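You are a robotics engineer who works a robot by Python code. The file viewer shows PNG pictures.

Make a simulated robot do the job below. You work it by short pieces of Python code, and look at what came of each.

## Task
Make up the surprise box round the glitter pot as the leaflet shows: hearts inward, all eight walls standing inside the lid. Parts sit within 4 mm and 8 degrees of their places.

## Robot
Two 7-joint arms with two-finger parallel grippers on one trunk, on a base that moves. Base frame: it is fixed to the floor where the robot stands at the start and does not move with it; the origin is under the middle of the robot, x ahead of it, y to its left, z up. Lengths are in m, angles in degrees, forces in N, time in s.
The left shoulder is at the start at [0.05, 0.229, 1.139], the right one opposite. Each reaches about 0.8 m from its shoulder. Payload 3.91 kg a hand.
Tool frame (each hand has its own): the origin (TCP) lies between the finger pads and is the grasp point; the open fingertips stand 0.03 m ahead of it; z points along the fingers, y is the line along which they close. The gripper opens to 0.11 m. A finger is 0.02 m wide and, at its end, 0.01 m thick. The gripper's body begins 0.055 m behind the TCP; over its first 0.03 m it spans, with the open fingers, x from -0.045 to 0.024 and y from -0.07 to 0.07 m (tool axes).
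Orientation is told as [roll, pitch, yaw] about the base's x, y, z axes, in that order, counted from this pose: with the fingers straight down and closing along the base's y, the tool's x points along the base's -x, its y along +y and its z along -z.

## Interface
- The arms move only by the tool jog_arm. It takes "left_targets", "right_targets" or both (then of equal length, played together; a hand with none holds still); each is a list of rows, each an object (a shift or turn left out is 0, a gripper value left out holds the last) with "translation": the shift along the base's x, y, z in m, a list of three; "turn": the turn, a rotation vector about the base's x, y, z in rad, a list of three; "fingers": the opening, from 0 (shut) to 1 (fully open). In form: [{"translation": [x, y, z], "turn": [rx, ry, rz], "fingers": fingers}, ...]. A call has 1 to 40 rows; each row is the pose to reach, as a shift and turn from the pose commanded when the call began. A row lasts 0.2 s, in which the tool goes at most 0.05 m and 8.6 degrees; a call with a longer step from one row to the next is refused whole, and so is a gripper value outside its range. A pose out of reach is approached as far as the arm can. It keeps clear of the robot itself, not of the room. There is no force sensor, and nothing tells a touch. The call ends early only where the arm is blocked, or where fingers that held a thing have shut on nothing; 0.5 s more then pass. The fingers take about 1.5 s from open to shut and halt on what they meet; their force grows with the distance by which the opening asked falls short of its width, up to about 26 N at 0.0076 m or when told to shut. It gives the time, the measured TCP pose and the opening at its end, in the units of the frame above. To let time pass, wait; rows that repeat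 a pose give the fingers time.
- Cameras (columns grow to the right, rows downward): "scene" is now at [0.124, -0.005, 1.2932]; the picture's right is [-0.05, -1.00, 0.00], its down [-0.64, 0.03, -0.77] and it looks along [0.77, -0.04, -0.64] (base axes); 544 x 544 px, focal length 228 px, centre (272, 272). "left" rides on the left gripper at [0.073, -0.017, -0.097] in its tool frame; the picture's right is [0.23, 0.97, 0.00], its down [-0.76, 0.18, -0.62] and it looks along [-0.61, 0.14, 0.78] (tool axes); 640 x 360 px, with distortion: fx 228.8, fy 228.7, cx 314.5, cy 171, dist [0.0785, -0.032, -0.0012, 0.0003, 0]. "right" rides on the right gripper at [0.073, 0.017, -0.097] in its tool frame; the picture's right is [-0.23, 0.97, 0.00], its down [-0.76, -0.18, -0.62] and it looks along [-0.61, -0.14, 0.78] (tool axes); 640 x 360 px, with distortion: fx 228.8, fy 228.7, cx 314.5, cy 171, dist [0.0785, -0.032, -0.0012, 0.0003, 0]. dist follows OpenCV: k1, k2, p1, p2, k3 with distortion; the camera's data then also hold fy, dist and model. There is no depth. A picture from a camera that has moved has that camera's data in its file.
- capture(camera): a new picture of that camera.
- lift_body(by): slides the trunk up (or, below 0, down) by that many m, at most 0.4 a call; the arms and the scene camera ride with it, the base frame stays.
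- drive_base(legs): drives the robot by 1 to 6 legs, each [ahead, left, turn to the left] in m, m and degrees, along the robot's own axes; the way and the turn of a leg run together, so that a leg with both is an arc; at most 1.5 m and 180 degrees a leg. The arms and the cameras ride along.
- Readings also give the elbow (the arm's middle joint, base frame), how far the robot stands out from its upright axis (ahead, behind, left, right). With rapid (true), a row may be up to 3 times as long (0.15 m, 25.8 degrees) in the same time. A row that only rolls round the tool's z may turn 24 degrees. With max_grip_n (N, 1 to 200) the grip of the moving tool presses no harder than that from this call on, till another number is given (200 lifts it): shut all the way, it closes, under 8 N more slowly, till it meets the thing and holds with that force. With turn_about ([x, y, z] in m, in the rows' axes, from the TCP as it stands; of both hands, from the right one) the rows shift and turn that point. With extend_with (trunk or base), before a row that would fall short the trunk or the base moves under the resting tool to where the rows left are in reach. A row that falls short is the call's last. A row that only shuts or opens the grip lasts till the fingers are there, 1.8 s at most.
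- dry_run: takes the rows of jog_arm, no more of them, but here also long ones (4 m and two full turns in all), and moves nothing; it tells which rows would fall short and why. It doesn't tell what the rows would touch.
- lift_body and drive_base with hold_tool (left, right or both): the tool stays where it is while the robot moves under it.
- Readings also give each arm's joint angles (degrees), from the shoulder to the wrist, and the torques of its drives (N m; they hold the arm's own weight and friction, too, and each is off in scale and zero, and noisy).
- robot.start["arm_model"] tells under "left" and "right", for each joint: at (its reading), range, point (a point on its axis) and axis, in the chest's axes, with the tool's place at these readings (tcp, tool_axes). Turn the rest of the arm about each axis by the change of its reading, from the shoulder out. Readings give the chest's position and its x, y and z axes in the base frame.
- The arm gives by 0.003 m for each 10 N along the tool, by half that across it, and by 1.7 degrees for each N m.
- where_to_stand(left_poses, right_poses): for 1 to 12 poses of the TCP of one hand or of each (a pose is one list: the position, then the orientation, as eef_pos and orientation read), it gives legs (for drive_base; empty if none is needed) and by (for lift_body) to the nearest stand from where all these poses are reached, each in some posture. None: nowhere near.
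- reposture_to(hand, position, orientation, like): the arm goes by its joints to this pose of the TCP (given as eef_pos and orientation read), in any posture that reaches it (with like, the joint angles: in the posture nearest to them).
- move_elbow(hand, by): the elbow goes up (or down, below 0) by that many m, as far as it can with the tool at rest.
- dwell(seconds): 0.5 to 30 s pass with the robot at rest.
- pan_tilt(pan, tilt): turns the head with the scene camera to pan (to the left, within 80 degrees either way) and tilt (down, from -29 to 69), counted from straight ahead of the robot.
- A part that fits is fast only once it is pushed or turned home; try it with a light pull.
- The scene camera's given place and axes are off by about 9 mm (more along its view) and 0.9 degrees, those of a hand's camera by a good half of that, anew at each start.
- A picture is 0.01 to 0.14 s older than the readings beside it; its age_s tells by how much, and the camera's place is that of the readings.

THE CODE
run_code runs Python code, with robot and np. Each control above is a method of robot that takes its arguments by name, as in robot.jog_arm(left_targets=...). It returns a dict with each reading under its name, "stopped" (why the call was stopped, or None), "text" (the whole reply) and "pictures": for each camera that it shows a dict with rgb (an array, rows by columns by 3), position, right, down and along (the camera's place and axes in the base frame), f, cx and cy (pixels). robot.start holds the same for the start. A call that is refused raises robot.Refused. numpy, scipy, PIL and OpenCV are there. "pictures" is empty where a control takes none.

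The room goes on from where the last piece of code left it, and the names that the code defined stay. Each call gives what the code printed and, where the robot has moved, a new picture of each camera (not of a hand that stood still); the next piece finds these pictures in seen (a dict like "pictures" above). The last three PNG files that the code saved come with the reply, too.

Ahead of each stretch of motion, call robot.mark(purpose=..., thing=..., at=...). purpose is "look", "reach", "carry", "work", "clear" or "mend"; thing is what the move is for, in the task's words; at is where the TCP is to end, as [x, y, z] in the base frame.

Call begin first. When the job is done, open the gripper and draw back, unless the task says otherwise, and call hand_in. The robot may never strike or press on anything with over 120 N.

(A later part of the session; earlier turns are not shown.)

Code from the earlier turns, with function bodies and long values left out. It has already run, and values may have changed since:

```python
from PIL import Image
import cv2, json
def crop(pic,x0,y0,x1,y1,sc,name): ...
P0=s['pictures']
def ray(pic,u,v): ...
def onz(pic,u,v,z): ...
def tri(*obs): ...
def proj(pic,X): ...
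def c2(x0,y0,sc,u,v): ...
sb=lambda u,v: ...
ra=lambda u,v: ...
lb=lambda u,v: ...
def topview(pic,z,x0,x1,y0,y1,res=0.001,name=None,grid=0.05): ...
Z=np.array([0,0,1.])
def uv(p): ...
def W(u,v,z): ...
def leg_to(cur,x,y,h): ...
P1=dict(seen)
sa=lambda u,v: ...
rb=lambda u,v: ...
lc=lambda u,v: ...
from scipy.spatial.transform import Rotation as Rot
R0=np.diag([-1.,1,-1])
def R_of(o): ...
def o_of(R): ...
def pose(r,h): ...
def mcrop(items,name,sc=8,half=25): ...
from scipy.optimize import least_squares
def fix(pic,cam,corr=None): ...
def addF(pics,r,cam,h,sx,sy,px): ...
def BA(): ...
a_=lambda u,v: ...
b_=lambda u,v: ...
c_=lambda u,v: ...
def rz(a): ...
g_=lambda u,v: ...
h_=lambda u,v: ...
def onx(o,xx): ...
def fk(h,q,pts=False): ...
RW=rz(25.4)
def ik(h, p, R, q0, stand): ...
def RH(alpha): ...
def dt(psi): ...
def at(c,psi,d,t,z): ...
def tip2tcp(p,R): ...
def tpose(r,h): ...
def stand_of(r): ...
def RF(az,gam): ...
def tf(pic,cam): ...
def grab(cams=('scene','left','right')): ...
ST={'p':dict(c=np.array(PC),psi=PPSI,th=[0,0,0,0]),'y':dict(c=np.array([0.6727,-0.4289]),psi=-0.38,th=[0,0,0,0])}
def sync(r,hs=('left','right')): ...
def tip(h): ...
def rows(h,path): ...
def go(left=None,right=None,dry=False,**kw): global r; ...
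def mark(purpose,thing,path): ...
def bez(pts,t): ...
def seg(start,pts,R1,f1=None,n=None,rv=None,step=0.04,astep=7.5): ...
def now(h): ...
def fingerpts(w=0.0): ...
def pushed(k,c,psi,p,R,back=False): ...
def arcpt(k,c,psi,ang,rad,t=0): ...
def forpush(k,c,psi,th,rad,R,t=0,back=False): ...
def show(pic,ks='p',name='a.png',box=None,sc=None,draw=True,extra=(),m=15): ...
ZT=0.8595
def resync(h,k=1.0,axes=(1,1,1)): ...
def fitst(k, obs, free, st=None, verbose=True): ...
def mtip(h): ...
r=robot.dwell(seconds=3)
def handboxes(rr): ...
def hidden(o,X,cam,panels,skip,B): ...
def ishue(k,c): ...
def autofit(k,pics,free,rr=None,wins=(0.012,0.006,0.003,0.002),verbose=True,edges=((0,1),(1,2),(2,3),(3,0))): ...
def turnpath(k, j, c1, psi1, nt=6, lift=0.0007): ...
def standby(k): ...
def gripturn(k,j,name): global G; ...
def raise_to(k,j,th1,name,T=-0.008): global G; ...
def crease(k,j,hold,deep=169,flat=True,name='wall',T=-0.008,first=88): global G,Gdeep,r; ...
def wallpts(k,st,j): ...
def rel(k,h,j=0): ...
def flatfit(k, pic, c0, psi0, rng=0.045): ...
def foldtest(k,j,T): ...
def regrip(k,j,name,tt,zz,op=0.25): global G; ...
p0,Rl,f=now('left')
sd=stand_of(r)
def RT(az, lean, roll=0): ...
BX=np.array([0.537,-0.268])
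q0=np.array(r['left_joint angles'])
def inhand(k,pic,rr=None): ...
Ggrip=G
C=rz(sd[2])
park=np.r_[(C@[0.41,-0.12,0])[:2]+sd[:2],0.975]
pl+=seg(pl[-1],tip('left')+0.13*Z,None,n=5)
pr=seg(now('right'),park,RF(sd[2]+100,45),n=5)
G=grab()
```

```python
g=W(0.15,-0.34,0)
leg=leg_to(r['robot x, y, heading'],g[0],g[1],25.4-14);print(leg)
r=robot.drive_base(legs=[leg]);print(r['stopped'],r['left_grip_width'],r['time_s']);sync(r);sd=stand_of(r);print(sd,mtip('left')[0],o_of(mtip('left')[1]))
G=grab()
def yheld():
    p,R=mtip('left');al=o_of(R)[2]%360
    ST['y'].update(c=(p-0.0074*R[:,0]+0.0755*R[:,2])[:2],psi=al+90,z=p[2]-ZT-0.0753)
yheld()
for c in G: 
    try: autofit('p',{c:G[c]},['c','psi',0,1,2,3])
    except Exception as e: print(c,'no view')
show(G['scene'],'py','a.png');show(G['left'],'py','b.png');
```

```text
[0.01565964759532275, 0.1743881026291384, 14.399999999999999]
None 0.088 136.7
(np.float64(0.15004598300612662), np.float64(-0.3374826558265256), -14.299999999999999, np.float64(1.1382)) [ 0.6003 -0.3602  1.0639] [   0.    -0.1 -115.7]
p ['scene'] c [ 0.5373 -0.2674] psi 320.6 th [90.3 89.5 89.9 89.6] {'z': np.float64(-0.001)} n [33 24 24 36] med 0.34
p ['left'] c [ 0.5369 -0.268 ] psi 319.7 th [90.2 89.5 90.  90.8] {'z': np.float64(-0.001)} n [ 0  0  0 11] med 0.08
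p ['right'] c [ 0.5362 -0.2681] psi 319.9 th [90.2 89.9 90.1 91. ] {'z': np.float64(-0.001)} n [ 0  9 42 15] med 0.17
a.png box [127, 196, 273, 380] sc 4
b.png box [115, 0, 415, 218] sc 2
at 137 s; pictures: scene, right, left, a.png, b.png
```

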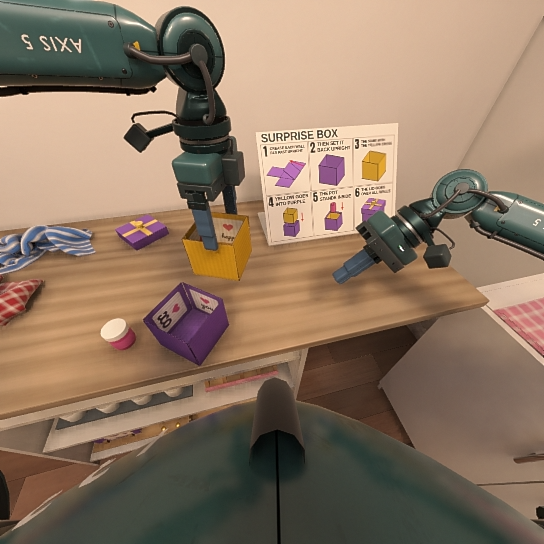

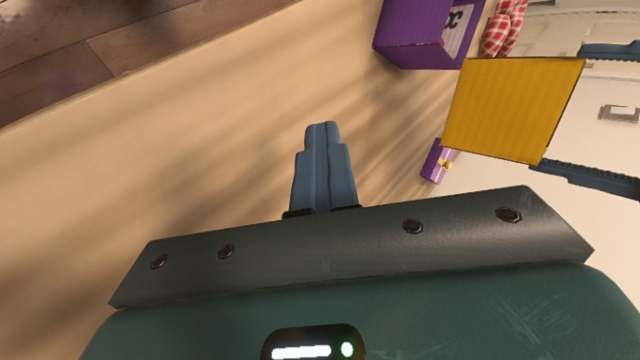

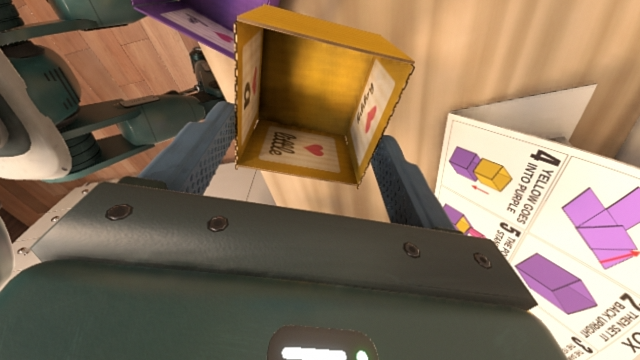

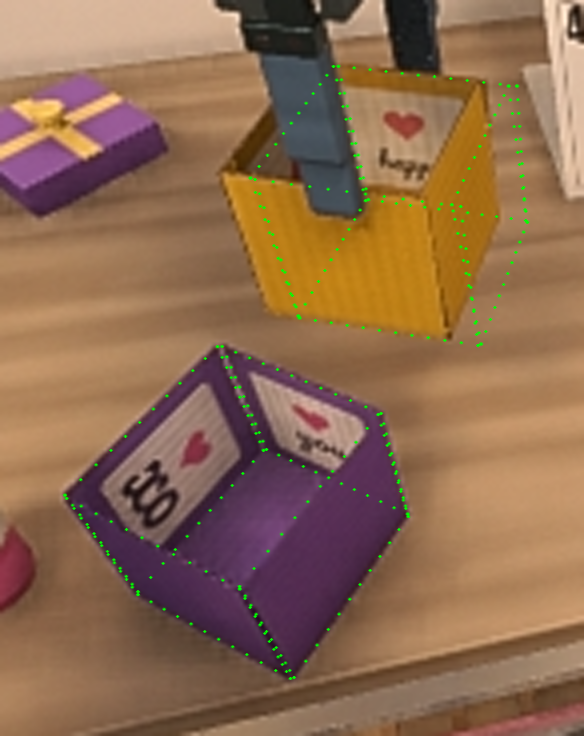

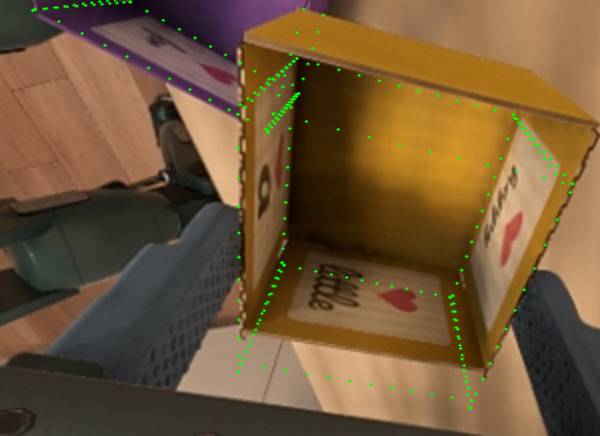

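```python
def yheld():
    p,R=mtip('left');al=o_of(R)[2]%360
    ST['y'].update(c=(p+0.0074*R[:,0]+0.0755*R[:,2])[:2],psi=al+90,z=p[2]-ZT-0.0753)
yheld();print(ST['y'])
for c in G: autofit('y',{c:G[c]},['c','psi','z'],wins=(0.003,0.002))
ST['p'].update(c=np.array([0.537,-0.2677]),psi=320.0)
Rl=RH(230);over=at(ST['p']['c'],50,0.0074,0,0.0743+0.0905+0.008)
pl=seg(now('left'),[over+0.03*Z,over],Rl,n=5)
robot.mark(purpose='carry',thing='yellow box',at=(RW@np.r_[over[:2],0.983]).tolist());go(pl)
G=grab();yheld();print(ST['y']['c'])
for c in G:
    a=autofit('y',{c:G[c]},['c','psi'],wins=(0.003,0.002));b=autofit('p',{c:G[c]},['c','psi'],wins=(0.003,0.002));print('   diff',(a['c']-b['c'])*1000)
show(G['scene'],'py','a.png');show(G['left'],'py','b.png');show(G['right'],'py','c.png');
```

```text
{'c': array([ 0.6035, -0.3536]), 'psi': np.float64(334.3), 'th': [90.4, 89.2, 90.4, 93.5], 'z': np.float64(0.1291000456926015)}
y ['scene'] c [ 0.6064 -0.3544] psi 333.9 th [90.4 89.2 90.4 93.5] {'z': np.float64(0.1275)} n [43 17 18 47] med 0.55
y ['left'] c [ 0.6044 -0.3548] psi 333.9 th [90.4 89.2 90.4 93.5] {'z': np.float64(0.1265)} n [19 44 11 32] med 0.54
y ['right'] c [ 0.5997 -0.357 ] psi 336.5 th [90.4 89.2 90.4 93.5] {'z': np.float64(0.1303)} n [12  0 10 47] med 0.53
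left t 138.1 tip err mm [-0.  -0.3  0.2] rot [0.1 0.1 0.1] w 0.088 q [127, 44, -108, 121, -63, 84, 136]
[ 0.5369 -0.2679]
y ['scene'] c [ 0.5365 -0.2679] psi 320.5 th [90.4 89.2 90.4 93.5] {'z': np.float64(0.0977)} n [34 20 34 42] med 0.63
p ['scene'] c [ 0.5357 -0.2681] psi 318.8 th [90.2 89.5 90.  91.3] {'z': np.float64(-0.001)} n [46  0 13 36] med 0.52
   diff [0.7283 0.2426]
y ['left'] c [ 0.5377 -0.2688] psi 319.6 th [90.4 89.2 90.4 93.5] {'z': np.float64(0.0977)} n [18 40 13 35] med 0.81
p ['left'] c [ 0.5365 -0.2652] psi 318.1 th [90.2 89.5 90.  91.3] {'z': np.float64(-0.001)} n [ 0 18  5  0] med 0.24
   diff [ 1.1154 -3.5698]
y ['right'] c [ 0.5354 -0.2674] psi 320.2 th [90.4 89.2 90.4 93.5] {'z': np.float64(0.0977)} n [ 0 11 37 19] med 0.37
p ['right'] c [ 0.5358 -0.2685] psi 319.4 th [90.2 89.5 90.  91.3] {'z': np.float64(-0.001)} n [ 0  1 46 13] med 0.38
   diff [-0.3511  1.0792]
a.png box [109, 236, 243, 380] sc 5
b.png box [218, 0, 429, 204] sc 3
c.png box [356, 0, 597, 84] sc 3
at 138 s; pictures: scene, left, a.png, b.png, c.png
```

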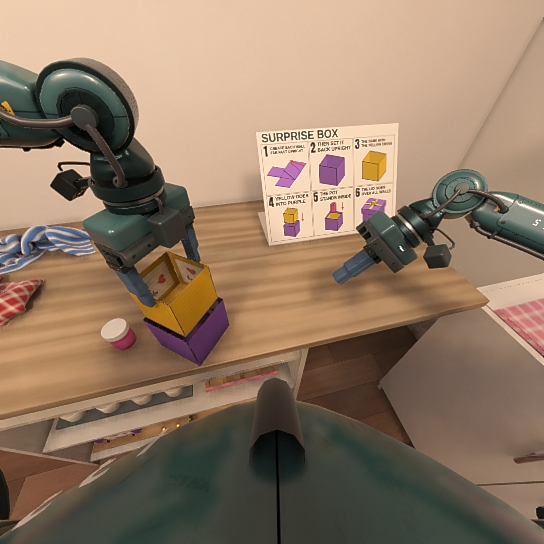

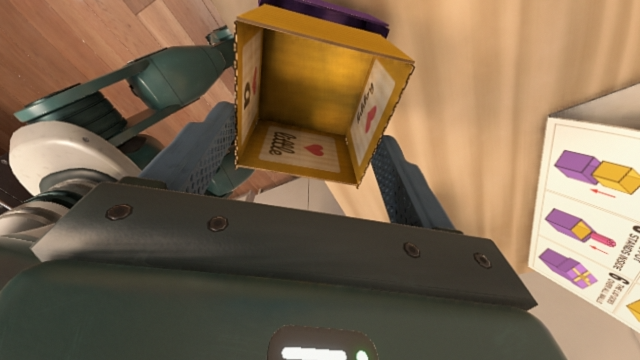

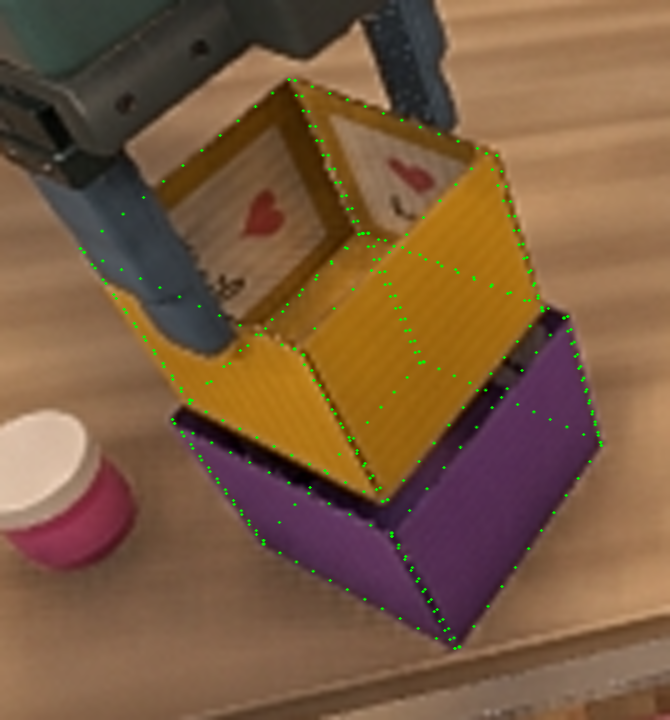

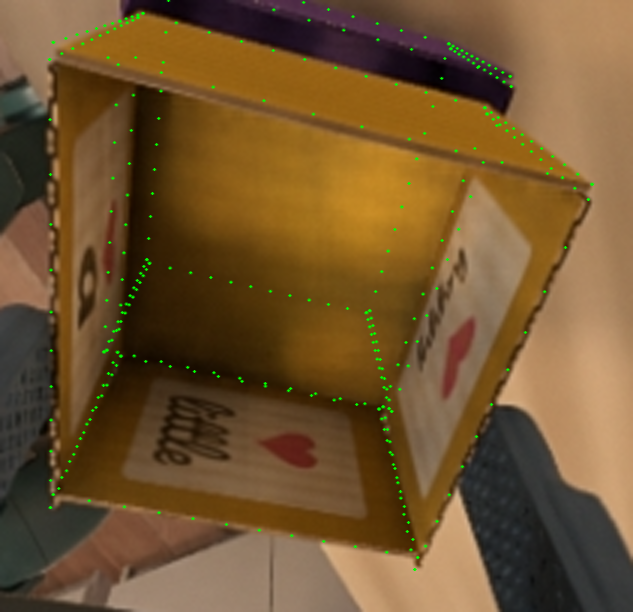

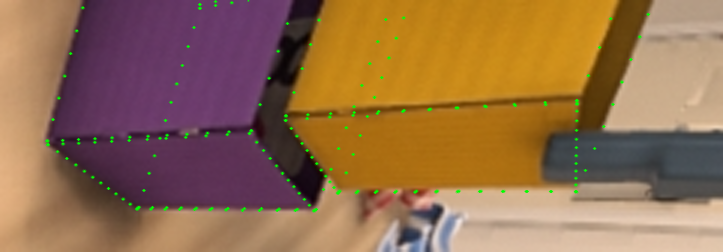

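```python
p0=tip('left');pe=np.r_[p0[:2]+[-0.0003,0],0.9522]
pl=seg(now('left'),p0-0.015*Z,None,n=2);pl+=seg(pl[-1],pe+0.006*Z,None,n=3);pl+=seg(pl[-1],pe,None,n=1)
mark('carry','yellow box',pl);go(pl)
G=grab();yheld();print(ST['y']['c'],mtip('left')[0])
for c in G:
    a=autofit('y',{c:G[c]},['c','psi'],wins=(0.003,0.002));b=autofit('p',{c:G[c]},['c','psi'],wins=(0.003,0.002));print('   diff',(a['c']-b['c'])*1000)
show(G['scene'],'py','a.png',draw=False);show(G['left'],'py','b.png',sc=4,draw=False);show(G['right'],'py','c.png',draw=False);
```

```text
left t 139.7 tip err mm [0.1 0.  0.4] rot [0.2 0.1 0.1] w 0.088 q [119, 43, -116, 125, -75, 75, 139]
[ 0.5366 -0.2674] [ 0.532  -0.2733  0.9526]
y ['scene'] c [ 0.5358 -0.2685] psi 320.6 th [90.4 89.2 90.4 93.5] {'z': np.float64(0.0178)} n [ 4  9 14 16] med 0.50
p ['scene'] c [ 0.5358 -0.2678] psi 318.9 th [90.2 89.5 90.  91.3] {'z': np.float64(-0.001)} n [37  0 12 36] med 0.54
   diff [-0.0122 -0.6334]
y ['left'] c [ 0.5371 -0.2688] psi 319.5 th [90.4 89.2 90.4 93.5] {'z': np.float64(0.0178)} n [17 17 15 36] med 0.74
p ['left'] c [ 0.5356 -0.269 ] psi 319.7 th [90.2 89.5 90.  91.3] {'z': np.float64(-0.001)} n [ 6 29  2  1] med 0.13
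   diff [1.5364 0.1927]
y ['right'] c [ 0.5382 -0.2688] psi 319.3 th [90.4 89.2 90.4 93.5] {'z': np.float64(0.0178)} n [0 8 2 6] med 0.23
p ['right'] c [ 0.5368 -0.2665] psi 319.3 th [90.2 89.5 90.  91.3] {'z': np.float64(-0.001)} n [ 0  0 42 13] med 0.29
   diff [ 1.3758 -2.3427]
a.png box [127, 266, 243, 380] sc 6
b.png box [210, 0, 441, 202] sc 4
c.png box [355, 0, 509, 84] sc 5
at 140 s; pictures: scene, left, a.png, b.png, c.png
```

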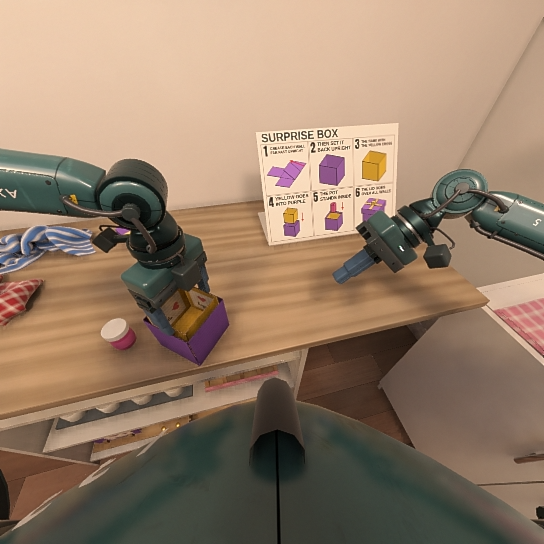

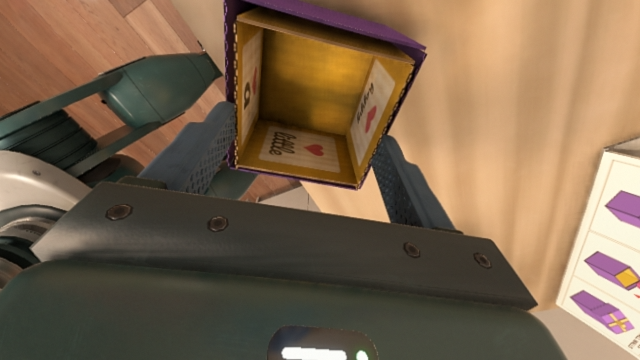

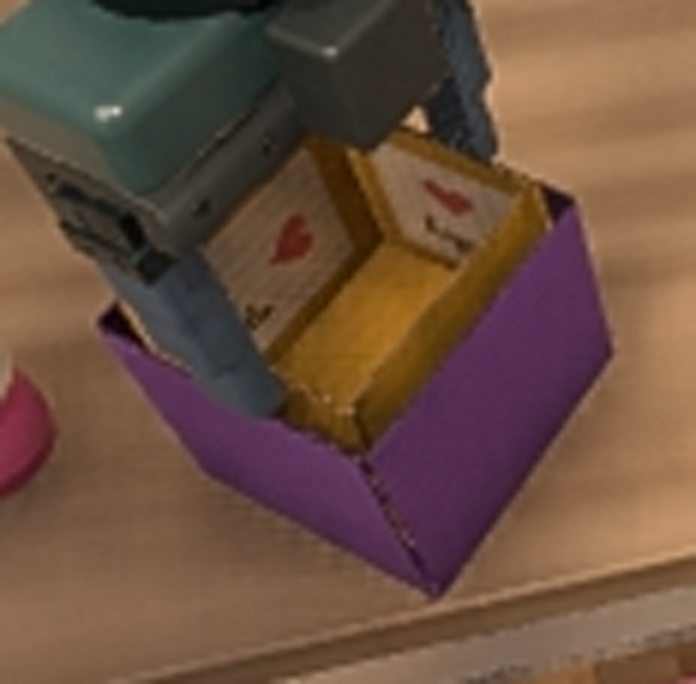

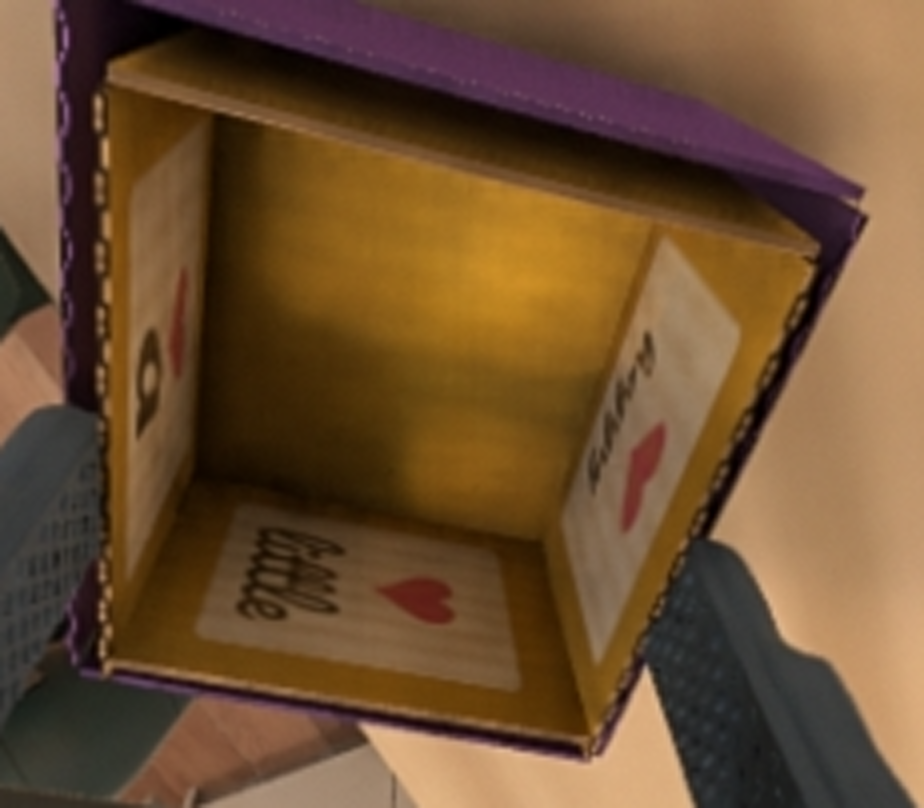

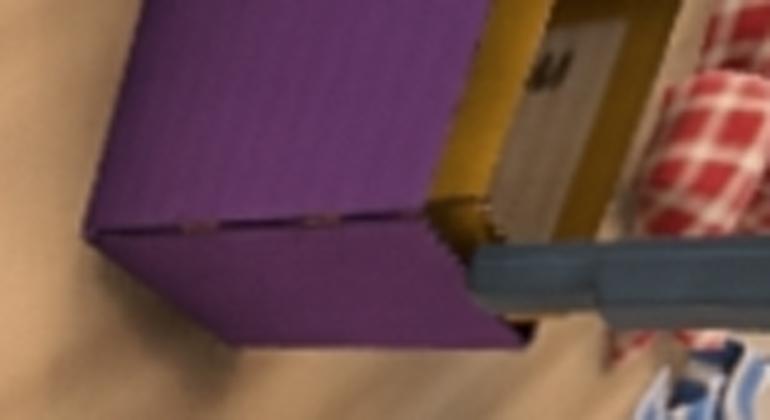

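```python
p0=tip('left')
pl=[(p0,Rl,0.097/0.11),(p0+0.03*Z,Rl,0.097/0.11)]
mark('clear','yellow box',pl);go(pl)
ST['y'].update(z=0.0006,c=np.array([0.537,-0.268]),psi=320)
G=grab()
for c in ('left','scene'):
    a=autofit('y',{c:G[c]},['c','psi'],wins=(0.004,0.002));b=autofit('p',{c:G[c]},['c','psi'],wins=(0.003,0.002));print('   diff',(a['c']-b['c'])*1000)
show(G['scene'],'py','a.png',box=[90,270,240,375],sc=7);
im=show(G['left'],'py',None,box=[220,0,420,190],sc=6,draw=False);Image.fromarray((255*(im/255.)**0.7).astype(np.uint8)).save('b.png')
```

```text
left t 140.8 tip err mm [-0.5 -0.1  2.3] rot [0.1 0.  0. ] w 0.0968 q [122, 44, -113, 124, -70, 78, 138]
y ['left'] c [ 0.5374 -0.2677] psi 320.8 th [90.4 89.2 90.4 93.5] {'z': np.float64(0.0006)} n [ 8 12 19 36] med 0.83
p ['left'] c [ 0.5375 -0.2696] psi 320.0 th [90.2 89.5 90.  91.3] {'z': np.float64(-0.001)} n [14 27 17 17] med 0.39
   diff [-0.1146  1.8734]
y ['scene'] c [ 0.5371 -0.2671] psi 319.2 th [90.4 89.2 90.4 93.5] {'z': np.float64(0.0006)} n [ 0 21 18  0] med 0.28
p ['scene'] c [ 0.5364 -0.2678] psi 319.1 th [90.2 89.5 90.  91.3] {'z': np.float64(-0.001)} n [40  9 24 36] med 0.56
   diff [0.738  0.7846]
a.png box [90, 270, 240, 375] sc 7
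at 141 s; pictures: scene, left, a.png, b.png
```

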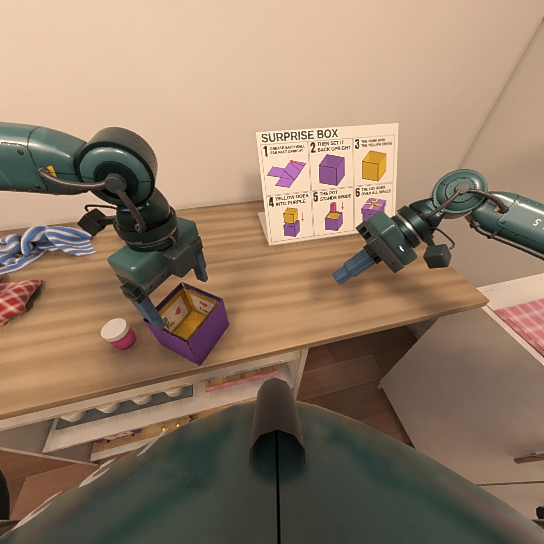

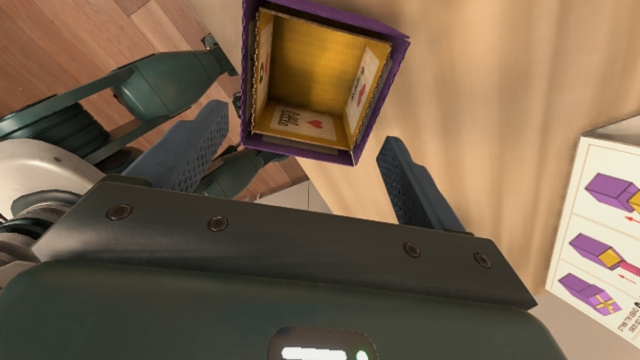

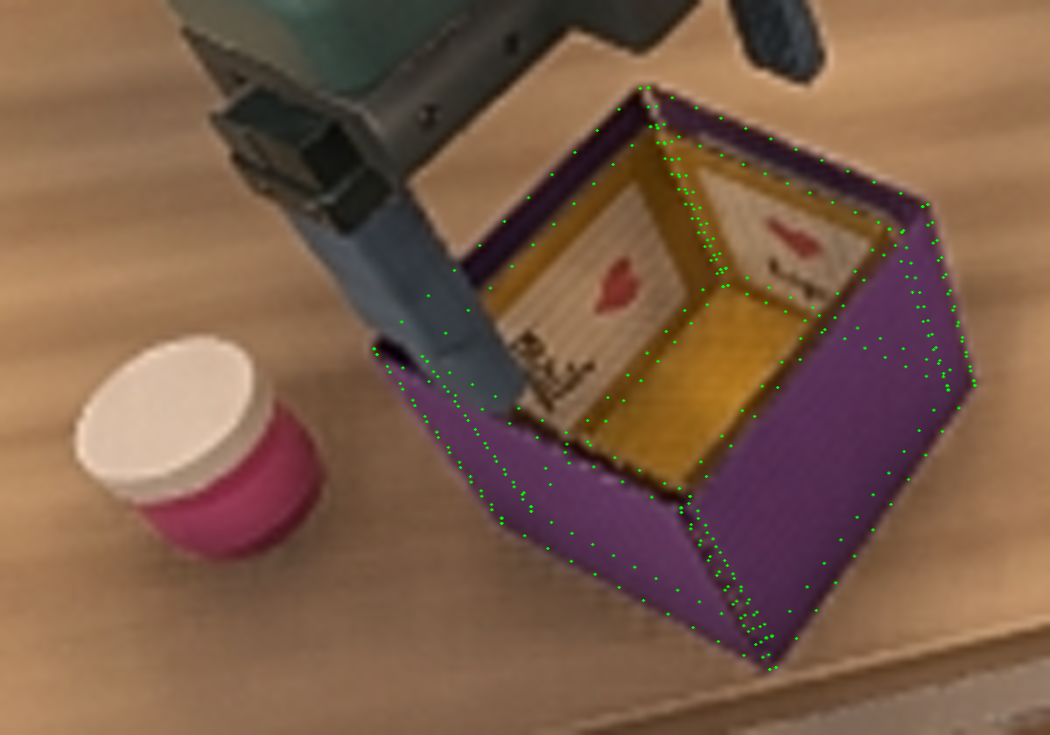

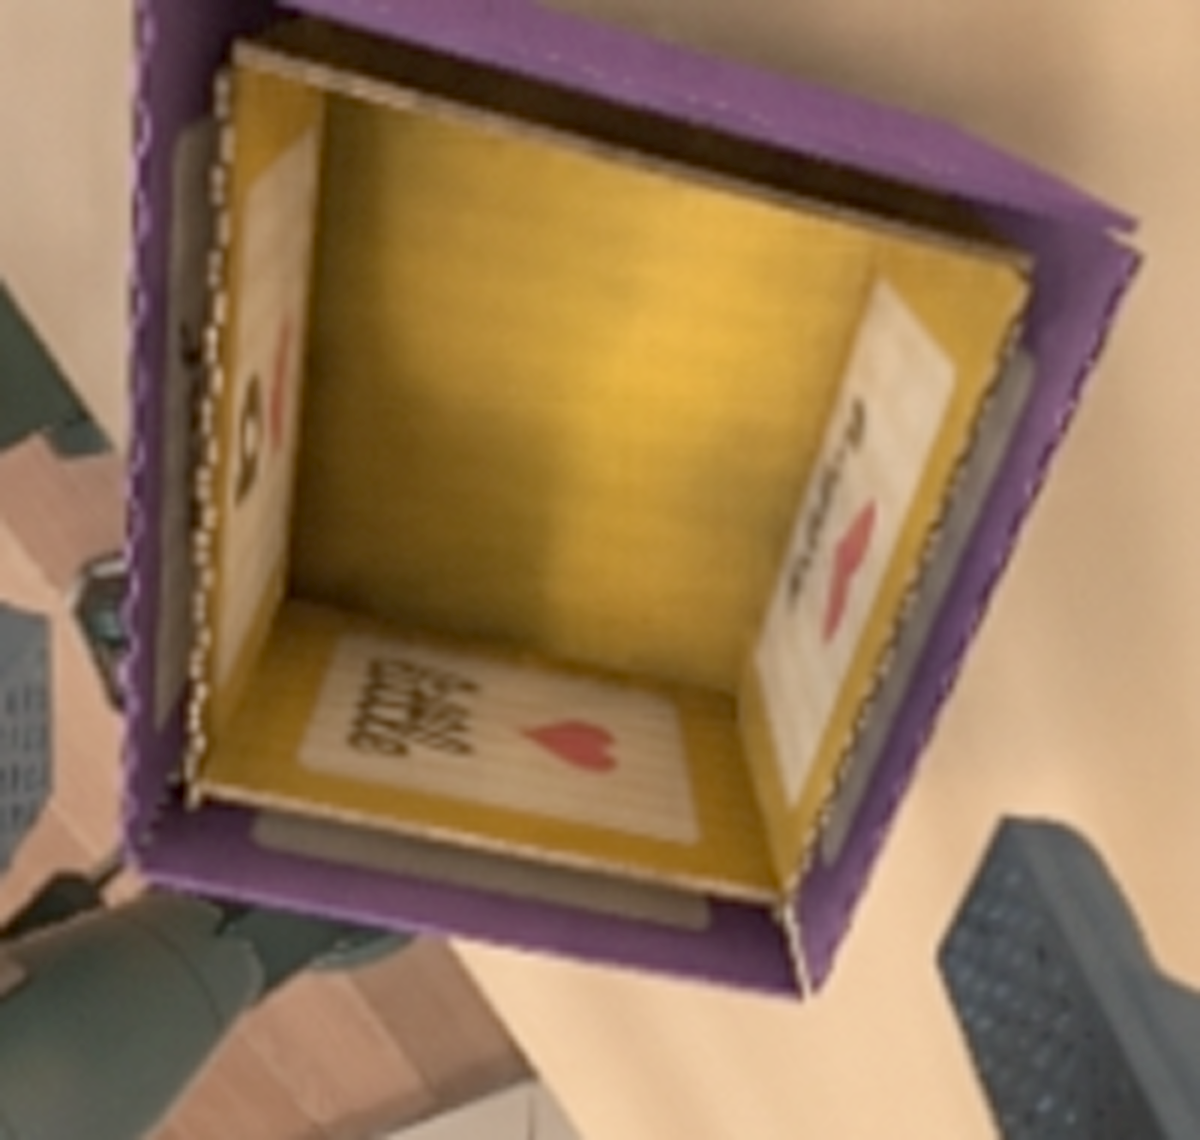

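```python
Gn=G;l_=lambda u,v:c2(220,0,6,u,v);Lp=G['left']
oy=[(Lp,l_(*px),j,c) for px,j,c in [((238,50),1,2),((1030,262),1,1),((225,70),0,1),((193,807),0,2),((1030,284),2,2),((778,922),2,1),((780,899),3,2),((200,790),3,1),((288,600),3,0),((738,697),3,3)]]
op=[(Lp,l_(*px),j,c) for px,j,c in [((1138,228),1,1),((1138,256),2,2),((812,992),2,1),((803,997),3,2),((130,876),3,1),((124,875),0,2),((145,10),0,(1,2)),((951,123),1,0),((500,58),1,(1,2))]]
a=fitst('y',oy,['c','psi','z',0,1,2,3]);b=fitst('p',op,['c','psi','z',0,1,2,3]);print((a['c']-b['c'])*1000)
# pot cap
s_=lambda u,v:c2(90,270,7,u,v)
pts=[(75,440),(90,400),(130,360),(200,337),(245,355),(252,400),(215,455),(160,482),(100,478)]
for z in (0.905,0.9072):
    Q=np.array([onz(G['scene'],*s_(*p),z) for p in pts])
    so=least_squares(lambda x:np.hypot(Q[:,0]-x[0],Q[:,1]-x[1])-x[2],[0.55,-0.12,0.02]);print(z,so.x)
T0={c:tf(P0[c],c) for c in P0};T1={c:tf(P1[c],c) for c in P1}
print(tri((G['scene'],*s_(165,409)),(T0['scene'],213.3,279.3),(T0['left'],285.5,157),(T0['right'],530,123.5),(T1['left'],439.3,147.3)))
```

```text
c [ 0.5378 -0.2698] psi 320.2 th [90.  89.4 90.5 93.1] z -0.0014298330137311427 res [-0.1 -0.   0.4  0.1  0.1  0.1 -0.2  0.1 -0.3 -0.   0.5 -0.4  0.8  0.4  0.1 -0.1 -0.1 -0.1 -1.6 -0.4]
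c [ 0.5376 -0.269 ] psi 319.9 th [90.4 89.6 90.1 90.4] z -0.0005298252705812914 res [-0.2  0.2 -0.2 -0.5  0.3  1.1  0.4  0.5  0.1 -0.3  0.4 -0.8 -0.3 -0.5  0.5 -0.3]
[ 0.2312 -0.7266]
0.905 [ 0.5592 -0.1238  0.023 ]
0.9072 [ 0.5575 -0.1252  0.0228]
(array([ 0.5553, -0.1267,  0.9078]), [0.0018, 0.0009, 0.0007, 0.0018, 0.0005])
at 141 s; pictures: none, as the robot has not moved
```

```python
ST['y'].update(c=np.array([0.5373,-0.2688]),psi=320.2,th=[90,89.4,90.5,93.1]);ST['p'].update(c=np.array([0.5371,-0.2682]),psi=319.9,th=[90.3,89.5,90.1,90.9])
POT=np.array([0.5557,-0.1265])
hp=np.r_[POT,0.925]
pl=seg(now('left'),[np.r_[POT+[0,-0.02],1.0],np.r_[POT,0.99],hp],RH(195),0.6,n=7)
print([p.round(3).tolist() for p,R,f in pl])
robot.mark(purpose='reach',thing='glitter pot',at=(RW@np.r_[POT,0.916]).tolist());go(pl)
G=grab()
def circ(c,rad,z,n=16): return np.array([[c[0]+rad*np.cos(a),c[1]+rad*np.sin(a),z] for a in np.linspace(0,2*np.pi,n,endpoint=False)])
def capfit(pic,c,z,rad=0.0228,free_z=True,rr=None):
    im=cv2.GaussianBlur(pic['rgb'].astype(np.float32),(0,0),0.7)[...,2];B=handboxes(rr or r);PX=[]
    for a in np.linspace(0,2*np.pi,72,endpoint=False):
        rs=rad+np.linspace(-0.005,0.005,51);X=np.stack([c[0]+rs*np.cos(a),c[1]+rs*np.sin(a),rs*0+z],1)
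        if hidden(pic['position'],X[[20,30]],'left',[],None,B).any(): continue
        px=proj(pic,X).astype(np.float32);v=cv2.remap(im,px[None,:,0],px[None,:,1],cv2.INTER_LINEAR)[0];g=v[:-4]-v[4:];i=g.argmax()
        if g[i]>8: PX.append(px[i+2])
    def res(x):
        Q=np.array([onz(pic,*p,x[2] if free_z else z) for p in PX]);return (np.hypot(Q[:,0]-x[0],Q[:,1]-x[1])-(rad if free_z else x[2]))/0.0003
    so=least_squares(res,[c[0],c[1],z if free_z else rad],loss='cauchy',x_scale=0.001);print('cap',so.x,len(PX),np.median(abs(so.fun)).round(2));return so.x
x=capfit(G['left'],POT,0.908,free_z=False)
show(G['left'],'','a.png',box=[220,20,420,200],sc=4,extra=[circ(x,x[2],0.908,12)]);
```

```text
[[0.537, -0.246, 0.986], [0.542, -0.219, 0.989], [0.546, -0.192, 0.99], [0.551, -0.165, 0.988], [0.554, -0.14, 0.977], [0.556, -0.128, 0.953], [0.556, -0.126, 0.925]]
left t 142.7 tip err mm [-1.5 -0.3  0.5] rot [-0.1  0.2 -0.3] w 0.0701 q [118, 75, -119, 129, -86, 84, 80]
cap [ 0.5567 -0.1273  0.0217] 72 0.32
a.png box [220, 20, 420, 200] sc 4
at 143 s; pictures: scene, left, a.png
```

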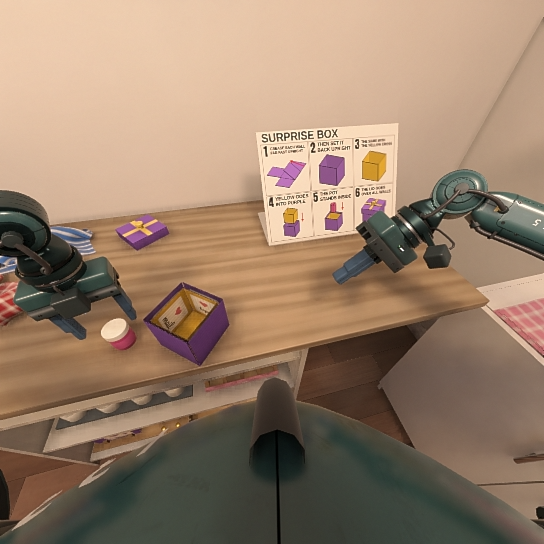

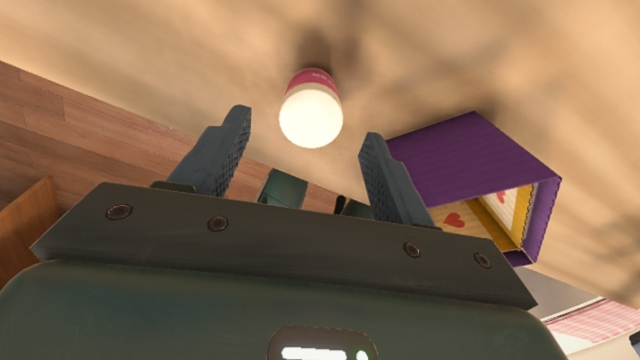

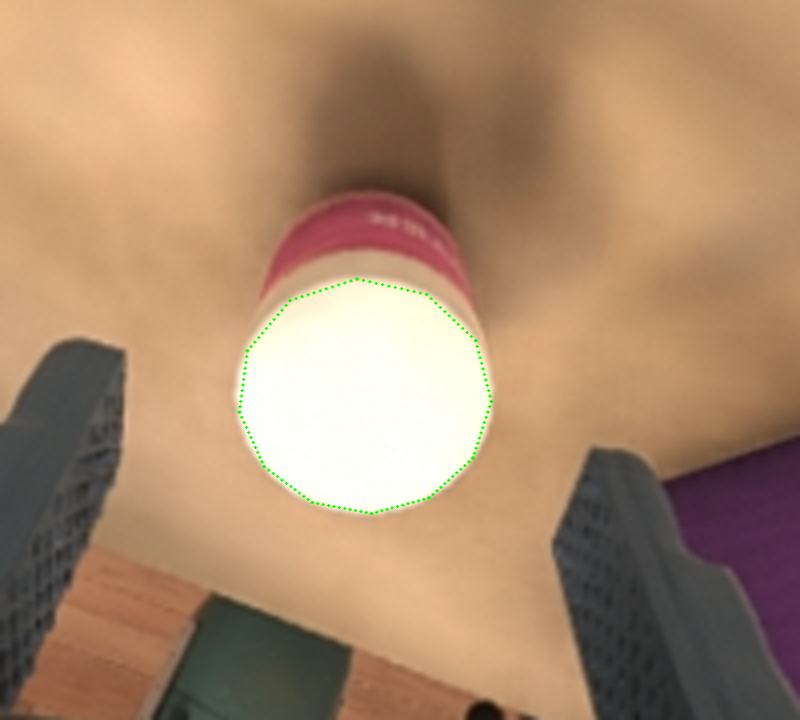

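```python
POT=np.array([0.5562,-0.127]);resync('left',0.6)
pl=seg(now('left'),np.r_[POT,0.8855],None,0.55,n=2);pl+=[(pl[-1][0],pl[-1][1],0.034/0.11)]
mark('reach','glitter pot',pl);go(pl,max_grip_n=12)
zgrip=mtip('left')[0][2];zcmd=tip('left')[2]
G=grab(('left',));x=capfit(G['left'],POT,0.908,free_z=False);p,R=mtip('left');print(R.T@(np.r_[x[:2],0.908]-p),zgrip)
if 0.038<r['left_grip_width']<0.05:
    BC=np.array([0.5372,-0.2685]);over=np.r_[BC,0.99]
    pl=seg(now('left'),np.r_[POT,0.955],RH(191),n=3)
    pl+=seg(pl[-1],[np.r_[POT,1.02],np.r_[BC,1.02],over],RH(185),n=6)
    print([p.round(3).tolist() for p,R,f in pl])
    robot.mark(purpose='carry',thing='glitter pot',at=(RW@np.r_[BC,0.919]).tolist());go(pl)
    G=grab();p,R=mtip('left');x=capfit(G['left'],p,p[2]+0.908-zgrip,free_z=False);print(p,r['left_joint torques'])
    for c in ('left','scene'):
        a=autofit('y',{c:G[c]},['c','psi'],wins=(0.003,0.002));b=autofit('p',{c:G[c]},['c','psi'],wins=(0.003,0.002))
    show(G['left'],'py','a.png',box=[200,0,420,220],sc=4);show(G['scene'],'py','b.png',box=[110,250,240,375],sc=6,extra=[circ(p,0.0228,p[2]+0.908-zgrip,12)]);
```

```text
left t 145.1 tip err mm [-0.9  1.5  1.6] rot [-0.1  0.3  0. ] w 0.0431 q [112, 74, -122, 128, -91, 79, 81]
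cap [ 0.5582 -0.1255  0.0244] 51 1.34
[ 0.0027  0.0007 -0.0209] 0.8871004112325772
[[0.556, -0.127, 0.909], [0.556, -0.127, 0.932], [0.556, -0.127, 0.955], [0.555, -0.137, 0.982], [0.552, -0.161, 0.998], [0.548, -0.189, 1.007], [0.544, -0.218, 1.009], [0.54, -0.247, 1.006], [0.537, -0.268, 0.99]]
left t 147.4 tip err mm [ 0.5 -1.5 -0.6] rot [ 0.1  0.1 -0. ] w 0.0431 q [122, 46, -111, 123, -70, 81, 91]
cap [ 0.5397 -0.2703  0.0243] 50 1.48
[ 0.5377 -0.27    0.9894] [10.89, -2.08, 4.7, -1.85, 0.01, -0.14, -0.01]
y ['left'] c [ 0.5378 -0.2685] psi 319.2 th [90.  89.4 90.5 93.1] {'z': np.float64(0.0006)} n [ 3 16  9 12] med 0.54
p ['left'] c [ 0.5369 -0.2696] psi 319.3 th [90.3 89.5 90.1 90.9] {'z': np.float64(-0.001)} n [ 8 23  8 12] med 0.20
y ['scene'] c [ 0.5387 -0.2678] psi 320.3 th [90.  89.4 90.5 93.1] {'z': np.float64(0.0006)} n [1 4 2 0] med 0.14
p ['scene'] c [ 0.5363 -0.2675] psi 319.3 th [90.3 89.5 90.1 90.9] {'z': np.float64(-0.001)} n [46  4 19 36] med 0.51
a.png box [200, 0, 420, 220] sc 4
b.png box [110, 250, 240, 375] sc 6
at 147 s; pictures: scene, left, a.png, b.png
```

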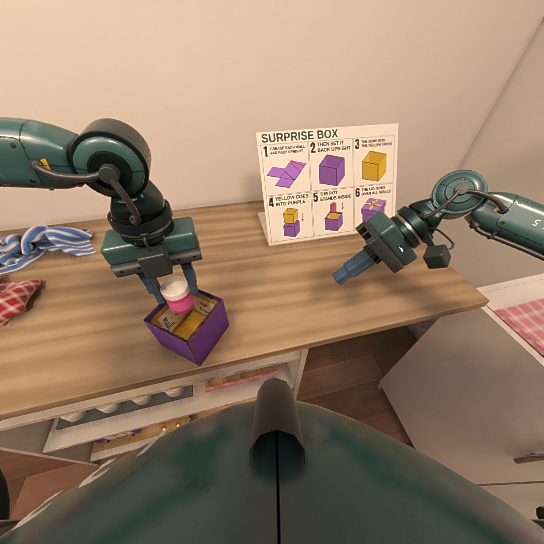

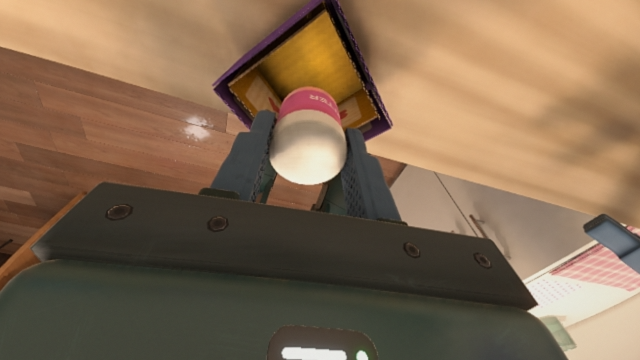

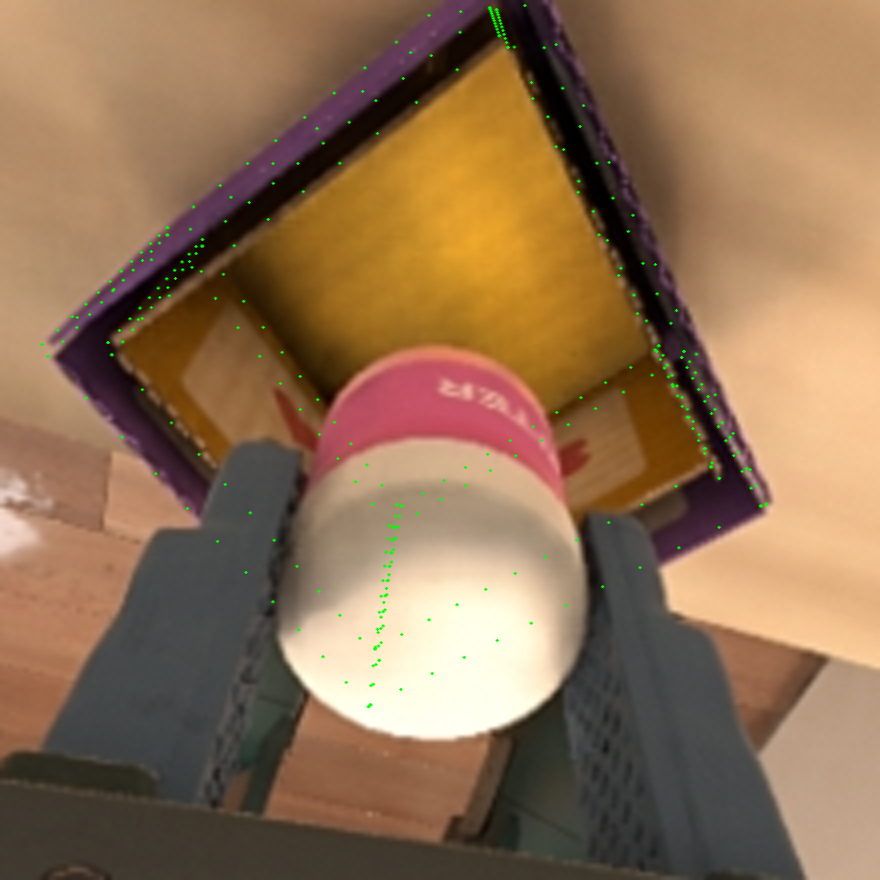

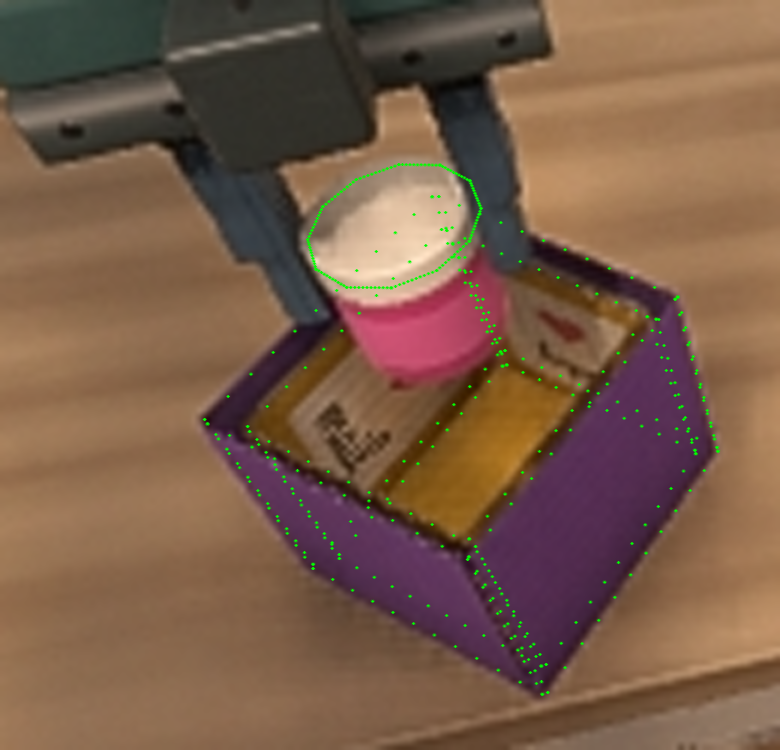

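```python
p,R=mtip('left');zc=p[2]+0.908-zgrip
Q=np.array([onz(G['left'],*c2(200,0,4,*q),zc) for q in [(440,479),(432,739),(279,605),(585,600)]]);print((Q-p)@R)
resync('left',0.6)
pe=np.r_[BC+[-0.0004,0],zgrip+0.0028]
pl=seg(now('left'),pe+0.07*Z,None,n=1);pl+=seg(pl[-1],pe+0.012*Z,None,n=3);pl+=seg(pl[-1],pe,None,n=2)
mark('carry','glitter pot',pl);go(pl);print(r['left_joint torques'],mtip('left')[0])
G=grab()
for c in ('left','scene'):
    a=autofit('y',{c:G[c]},['c','psi'],wins=(0.003,0.002)) if c=='left' else 0;b=autofit('p',{c:G[c]},['c','psi'],wins=(0.003,0.002))
show(G['left'],'py','a.png',box=[150,0,480,240],sc=3);
```

```text
[[ 0.0213 -0.0027 -0.0209]
 [-0.0221  0.005  -0.0209]
 [-0.0022 -0.0207 -0.0209]
 [ 0.0078  0.0206 -0.0209]]
left t 148.8 tip err mm [-1.5  1.   0.2] rot [ 0.1  0.2 -0. ] w 0.0431 q [111, 44, -119, 125, -86, 70, 96]
[12.02, -1.66, 4.28, -0.41, -0.09, -0.1, 0.05] [ 0.5353 -0.2675  0.8901]
y ['left'] c [ 0.5374 -0.2677] psi 320.0 th [90.  89.4 90.5 93.1] {'z': np.float64(0.0006)} n [ 1 12  6  7] med 0.32
p ['left'] c [ 0.5363 -0.2683] psi 319.9 th [90.3 89.5 90.1 90.9] {'z': np.float64(-0.001)} n [ 1 24 15  8] med 0.42
p ['scene'] c [ 0.5357 -0.2679] psi 318.9 th [90.3 89.5 90.1 90.9] {'z': np.float64(-0.001)} n [43  0 13 36] med 0.52
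a.png box [150, 0, 480, 240] sc 3
at 149 s; pictures: scene, left, a.png
```

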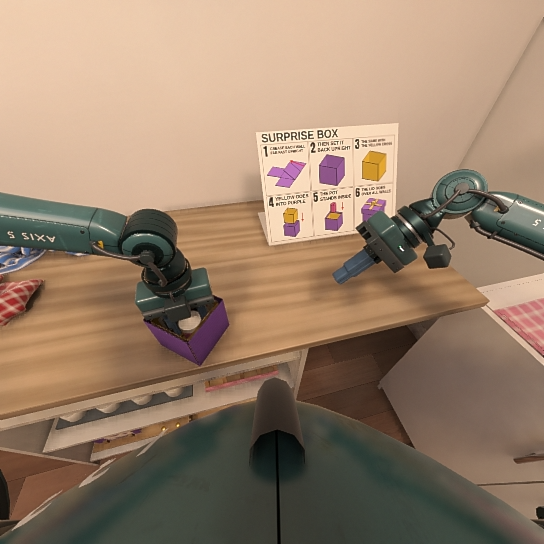

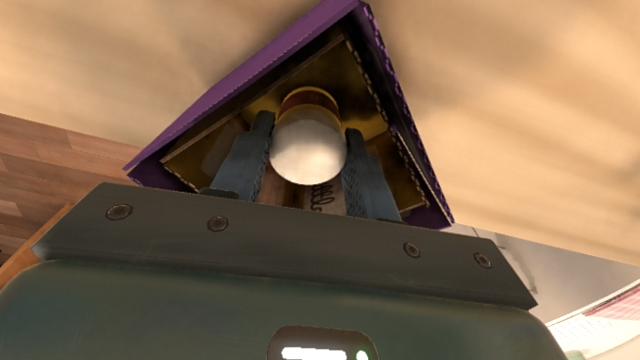

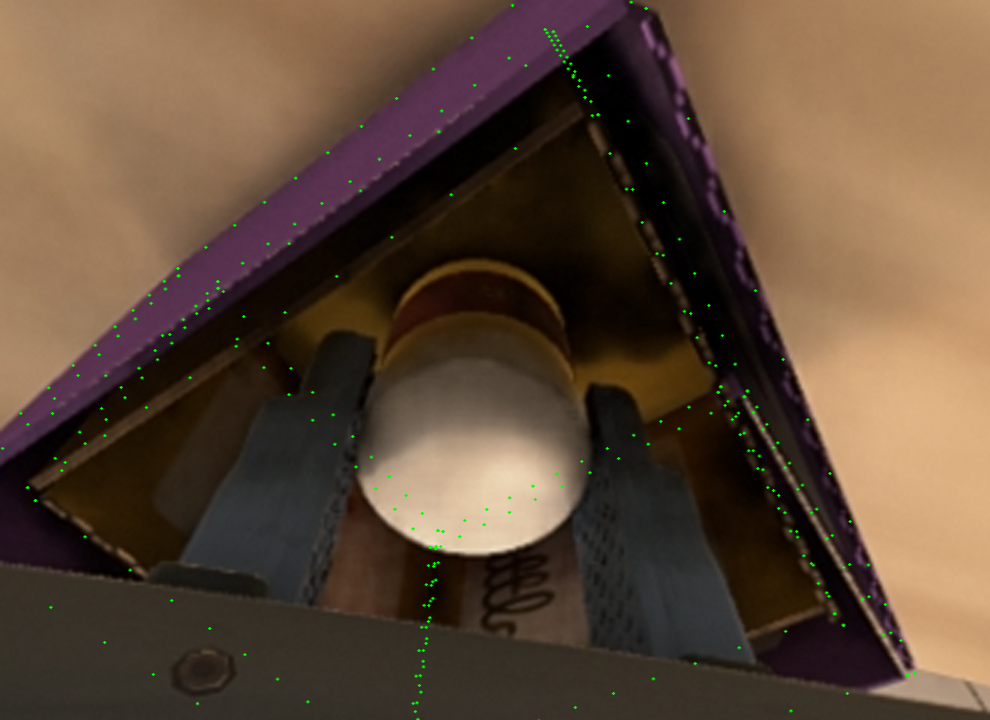

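```python
p0,Rl,f=now('left')
pl=[(p0,Rl,0.052/0.11)];pl+=seg(pl[-1],p0+0.025*Z,None,n=2);pl+=seg(pl[-1],p0+0.075*Z,None,n=2);pl+=seg(pl[-1],p0+[0.012,0,0.105],None,n=1);pl+=seg(pl[-1],p0+[0.04,0.005,0.125],None,n=1)
mark('clear','glitter pot',pl);go(pl)
G=grab();Gp=G
x=capfit(G['left'],BC,0.911,free_z=False)
for c in ('left','scene','right'):
    a=autofit('y',{c:G[c]},['c','psi'],wins=(0.003,0.002)) if c!='right' else 0;b=autofit('p',{c:G[c]},['c','psi'],wins=(0.003,0.002))
im=show(G['left'],'py',None,box=[210,10,410,190],sc=6,draw=False);Image.fromarray((255*(im/255.)**0.7).astype(np.uint8)).save('a.png')
show(G['scene'],'py','b.png',box=[130,270,240,375],sc=8,draw=False);
```

```text
left t 151.0 tip err mm [-0.5  1.2  0.9] rot [-0.   0.2  0. ] w 0.0519 q [122, 46, -110, 115, -68, 85, 83]
cap [ 0.5365 -0.268   0.0217] 72 0.57
y ['left'] c [ 0.5393 -0.2681] psi 319.2 th [90.  89.4 90.5 93.1] {'z': np.float64(0.0006)} n [13  2  7 16] med 0.44
p ['left'] c [ 0.5371 -0.2682] psi 319.8 th [90.3 89.5 90.1 90.9] {'z': np.float64(-0.001)} n [ 8 36 28 10] med 0.21
y ['scene'] c [ 0.5374 -0.2675] psi 319.5 th [90.  89.4 90.5 93.1] {'z': np.float64(0.0006)} n [ 1 18 18  0] med 0.25
p ['scene'] c [ 0.5365 -0.2677] psi 319.6 th [90.3 89.5 90.1 90.9] {'z': np.float64(-0.001)} n [44 13 25 36] med 0.48
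p ['right'] c [ 0.537  -0.2663] psi 319.3 th [90.3 89.5 90.1 90.9] {'z': np.float64(-0.001)} n [ 0 11 45 13] med 0.36
b.png box [130, 270, 240, 375] sc 8
at 151 s; pictures: scene, left, a.png, b.png
```

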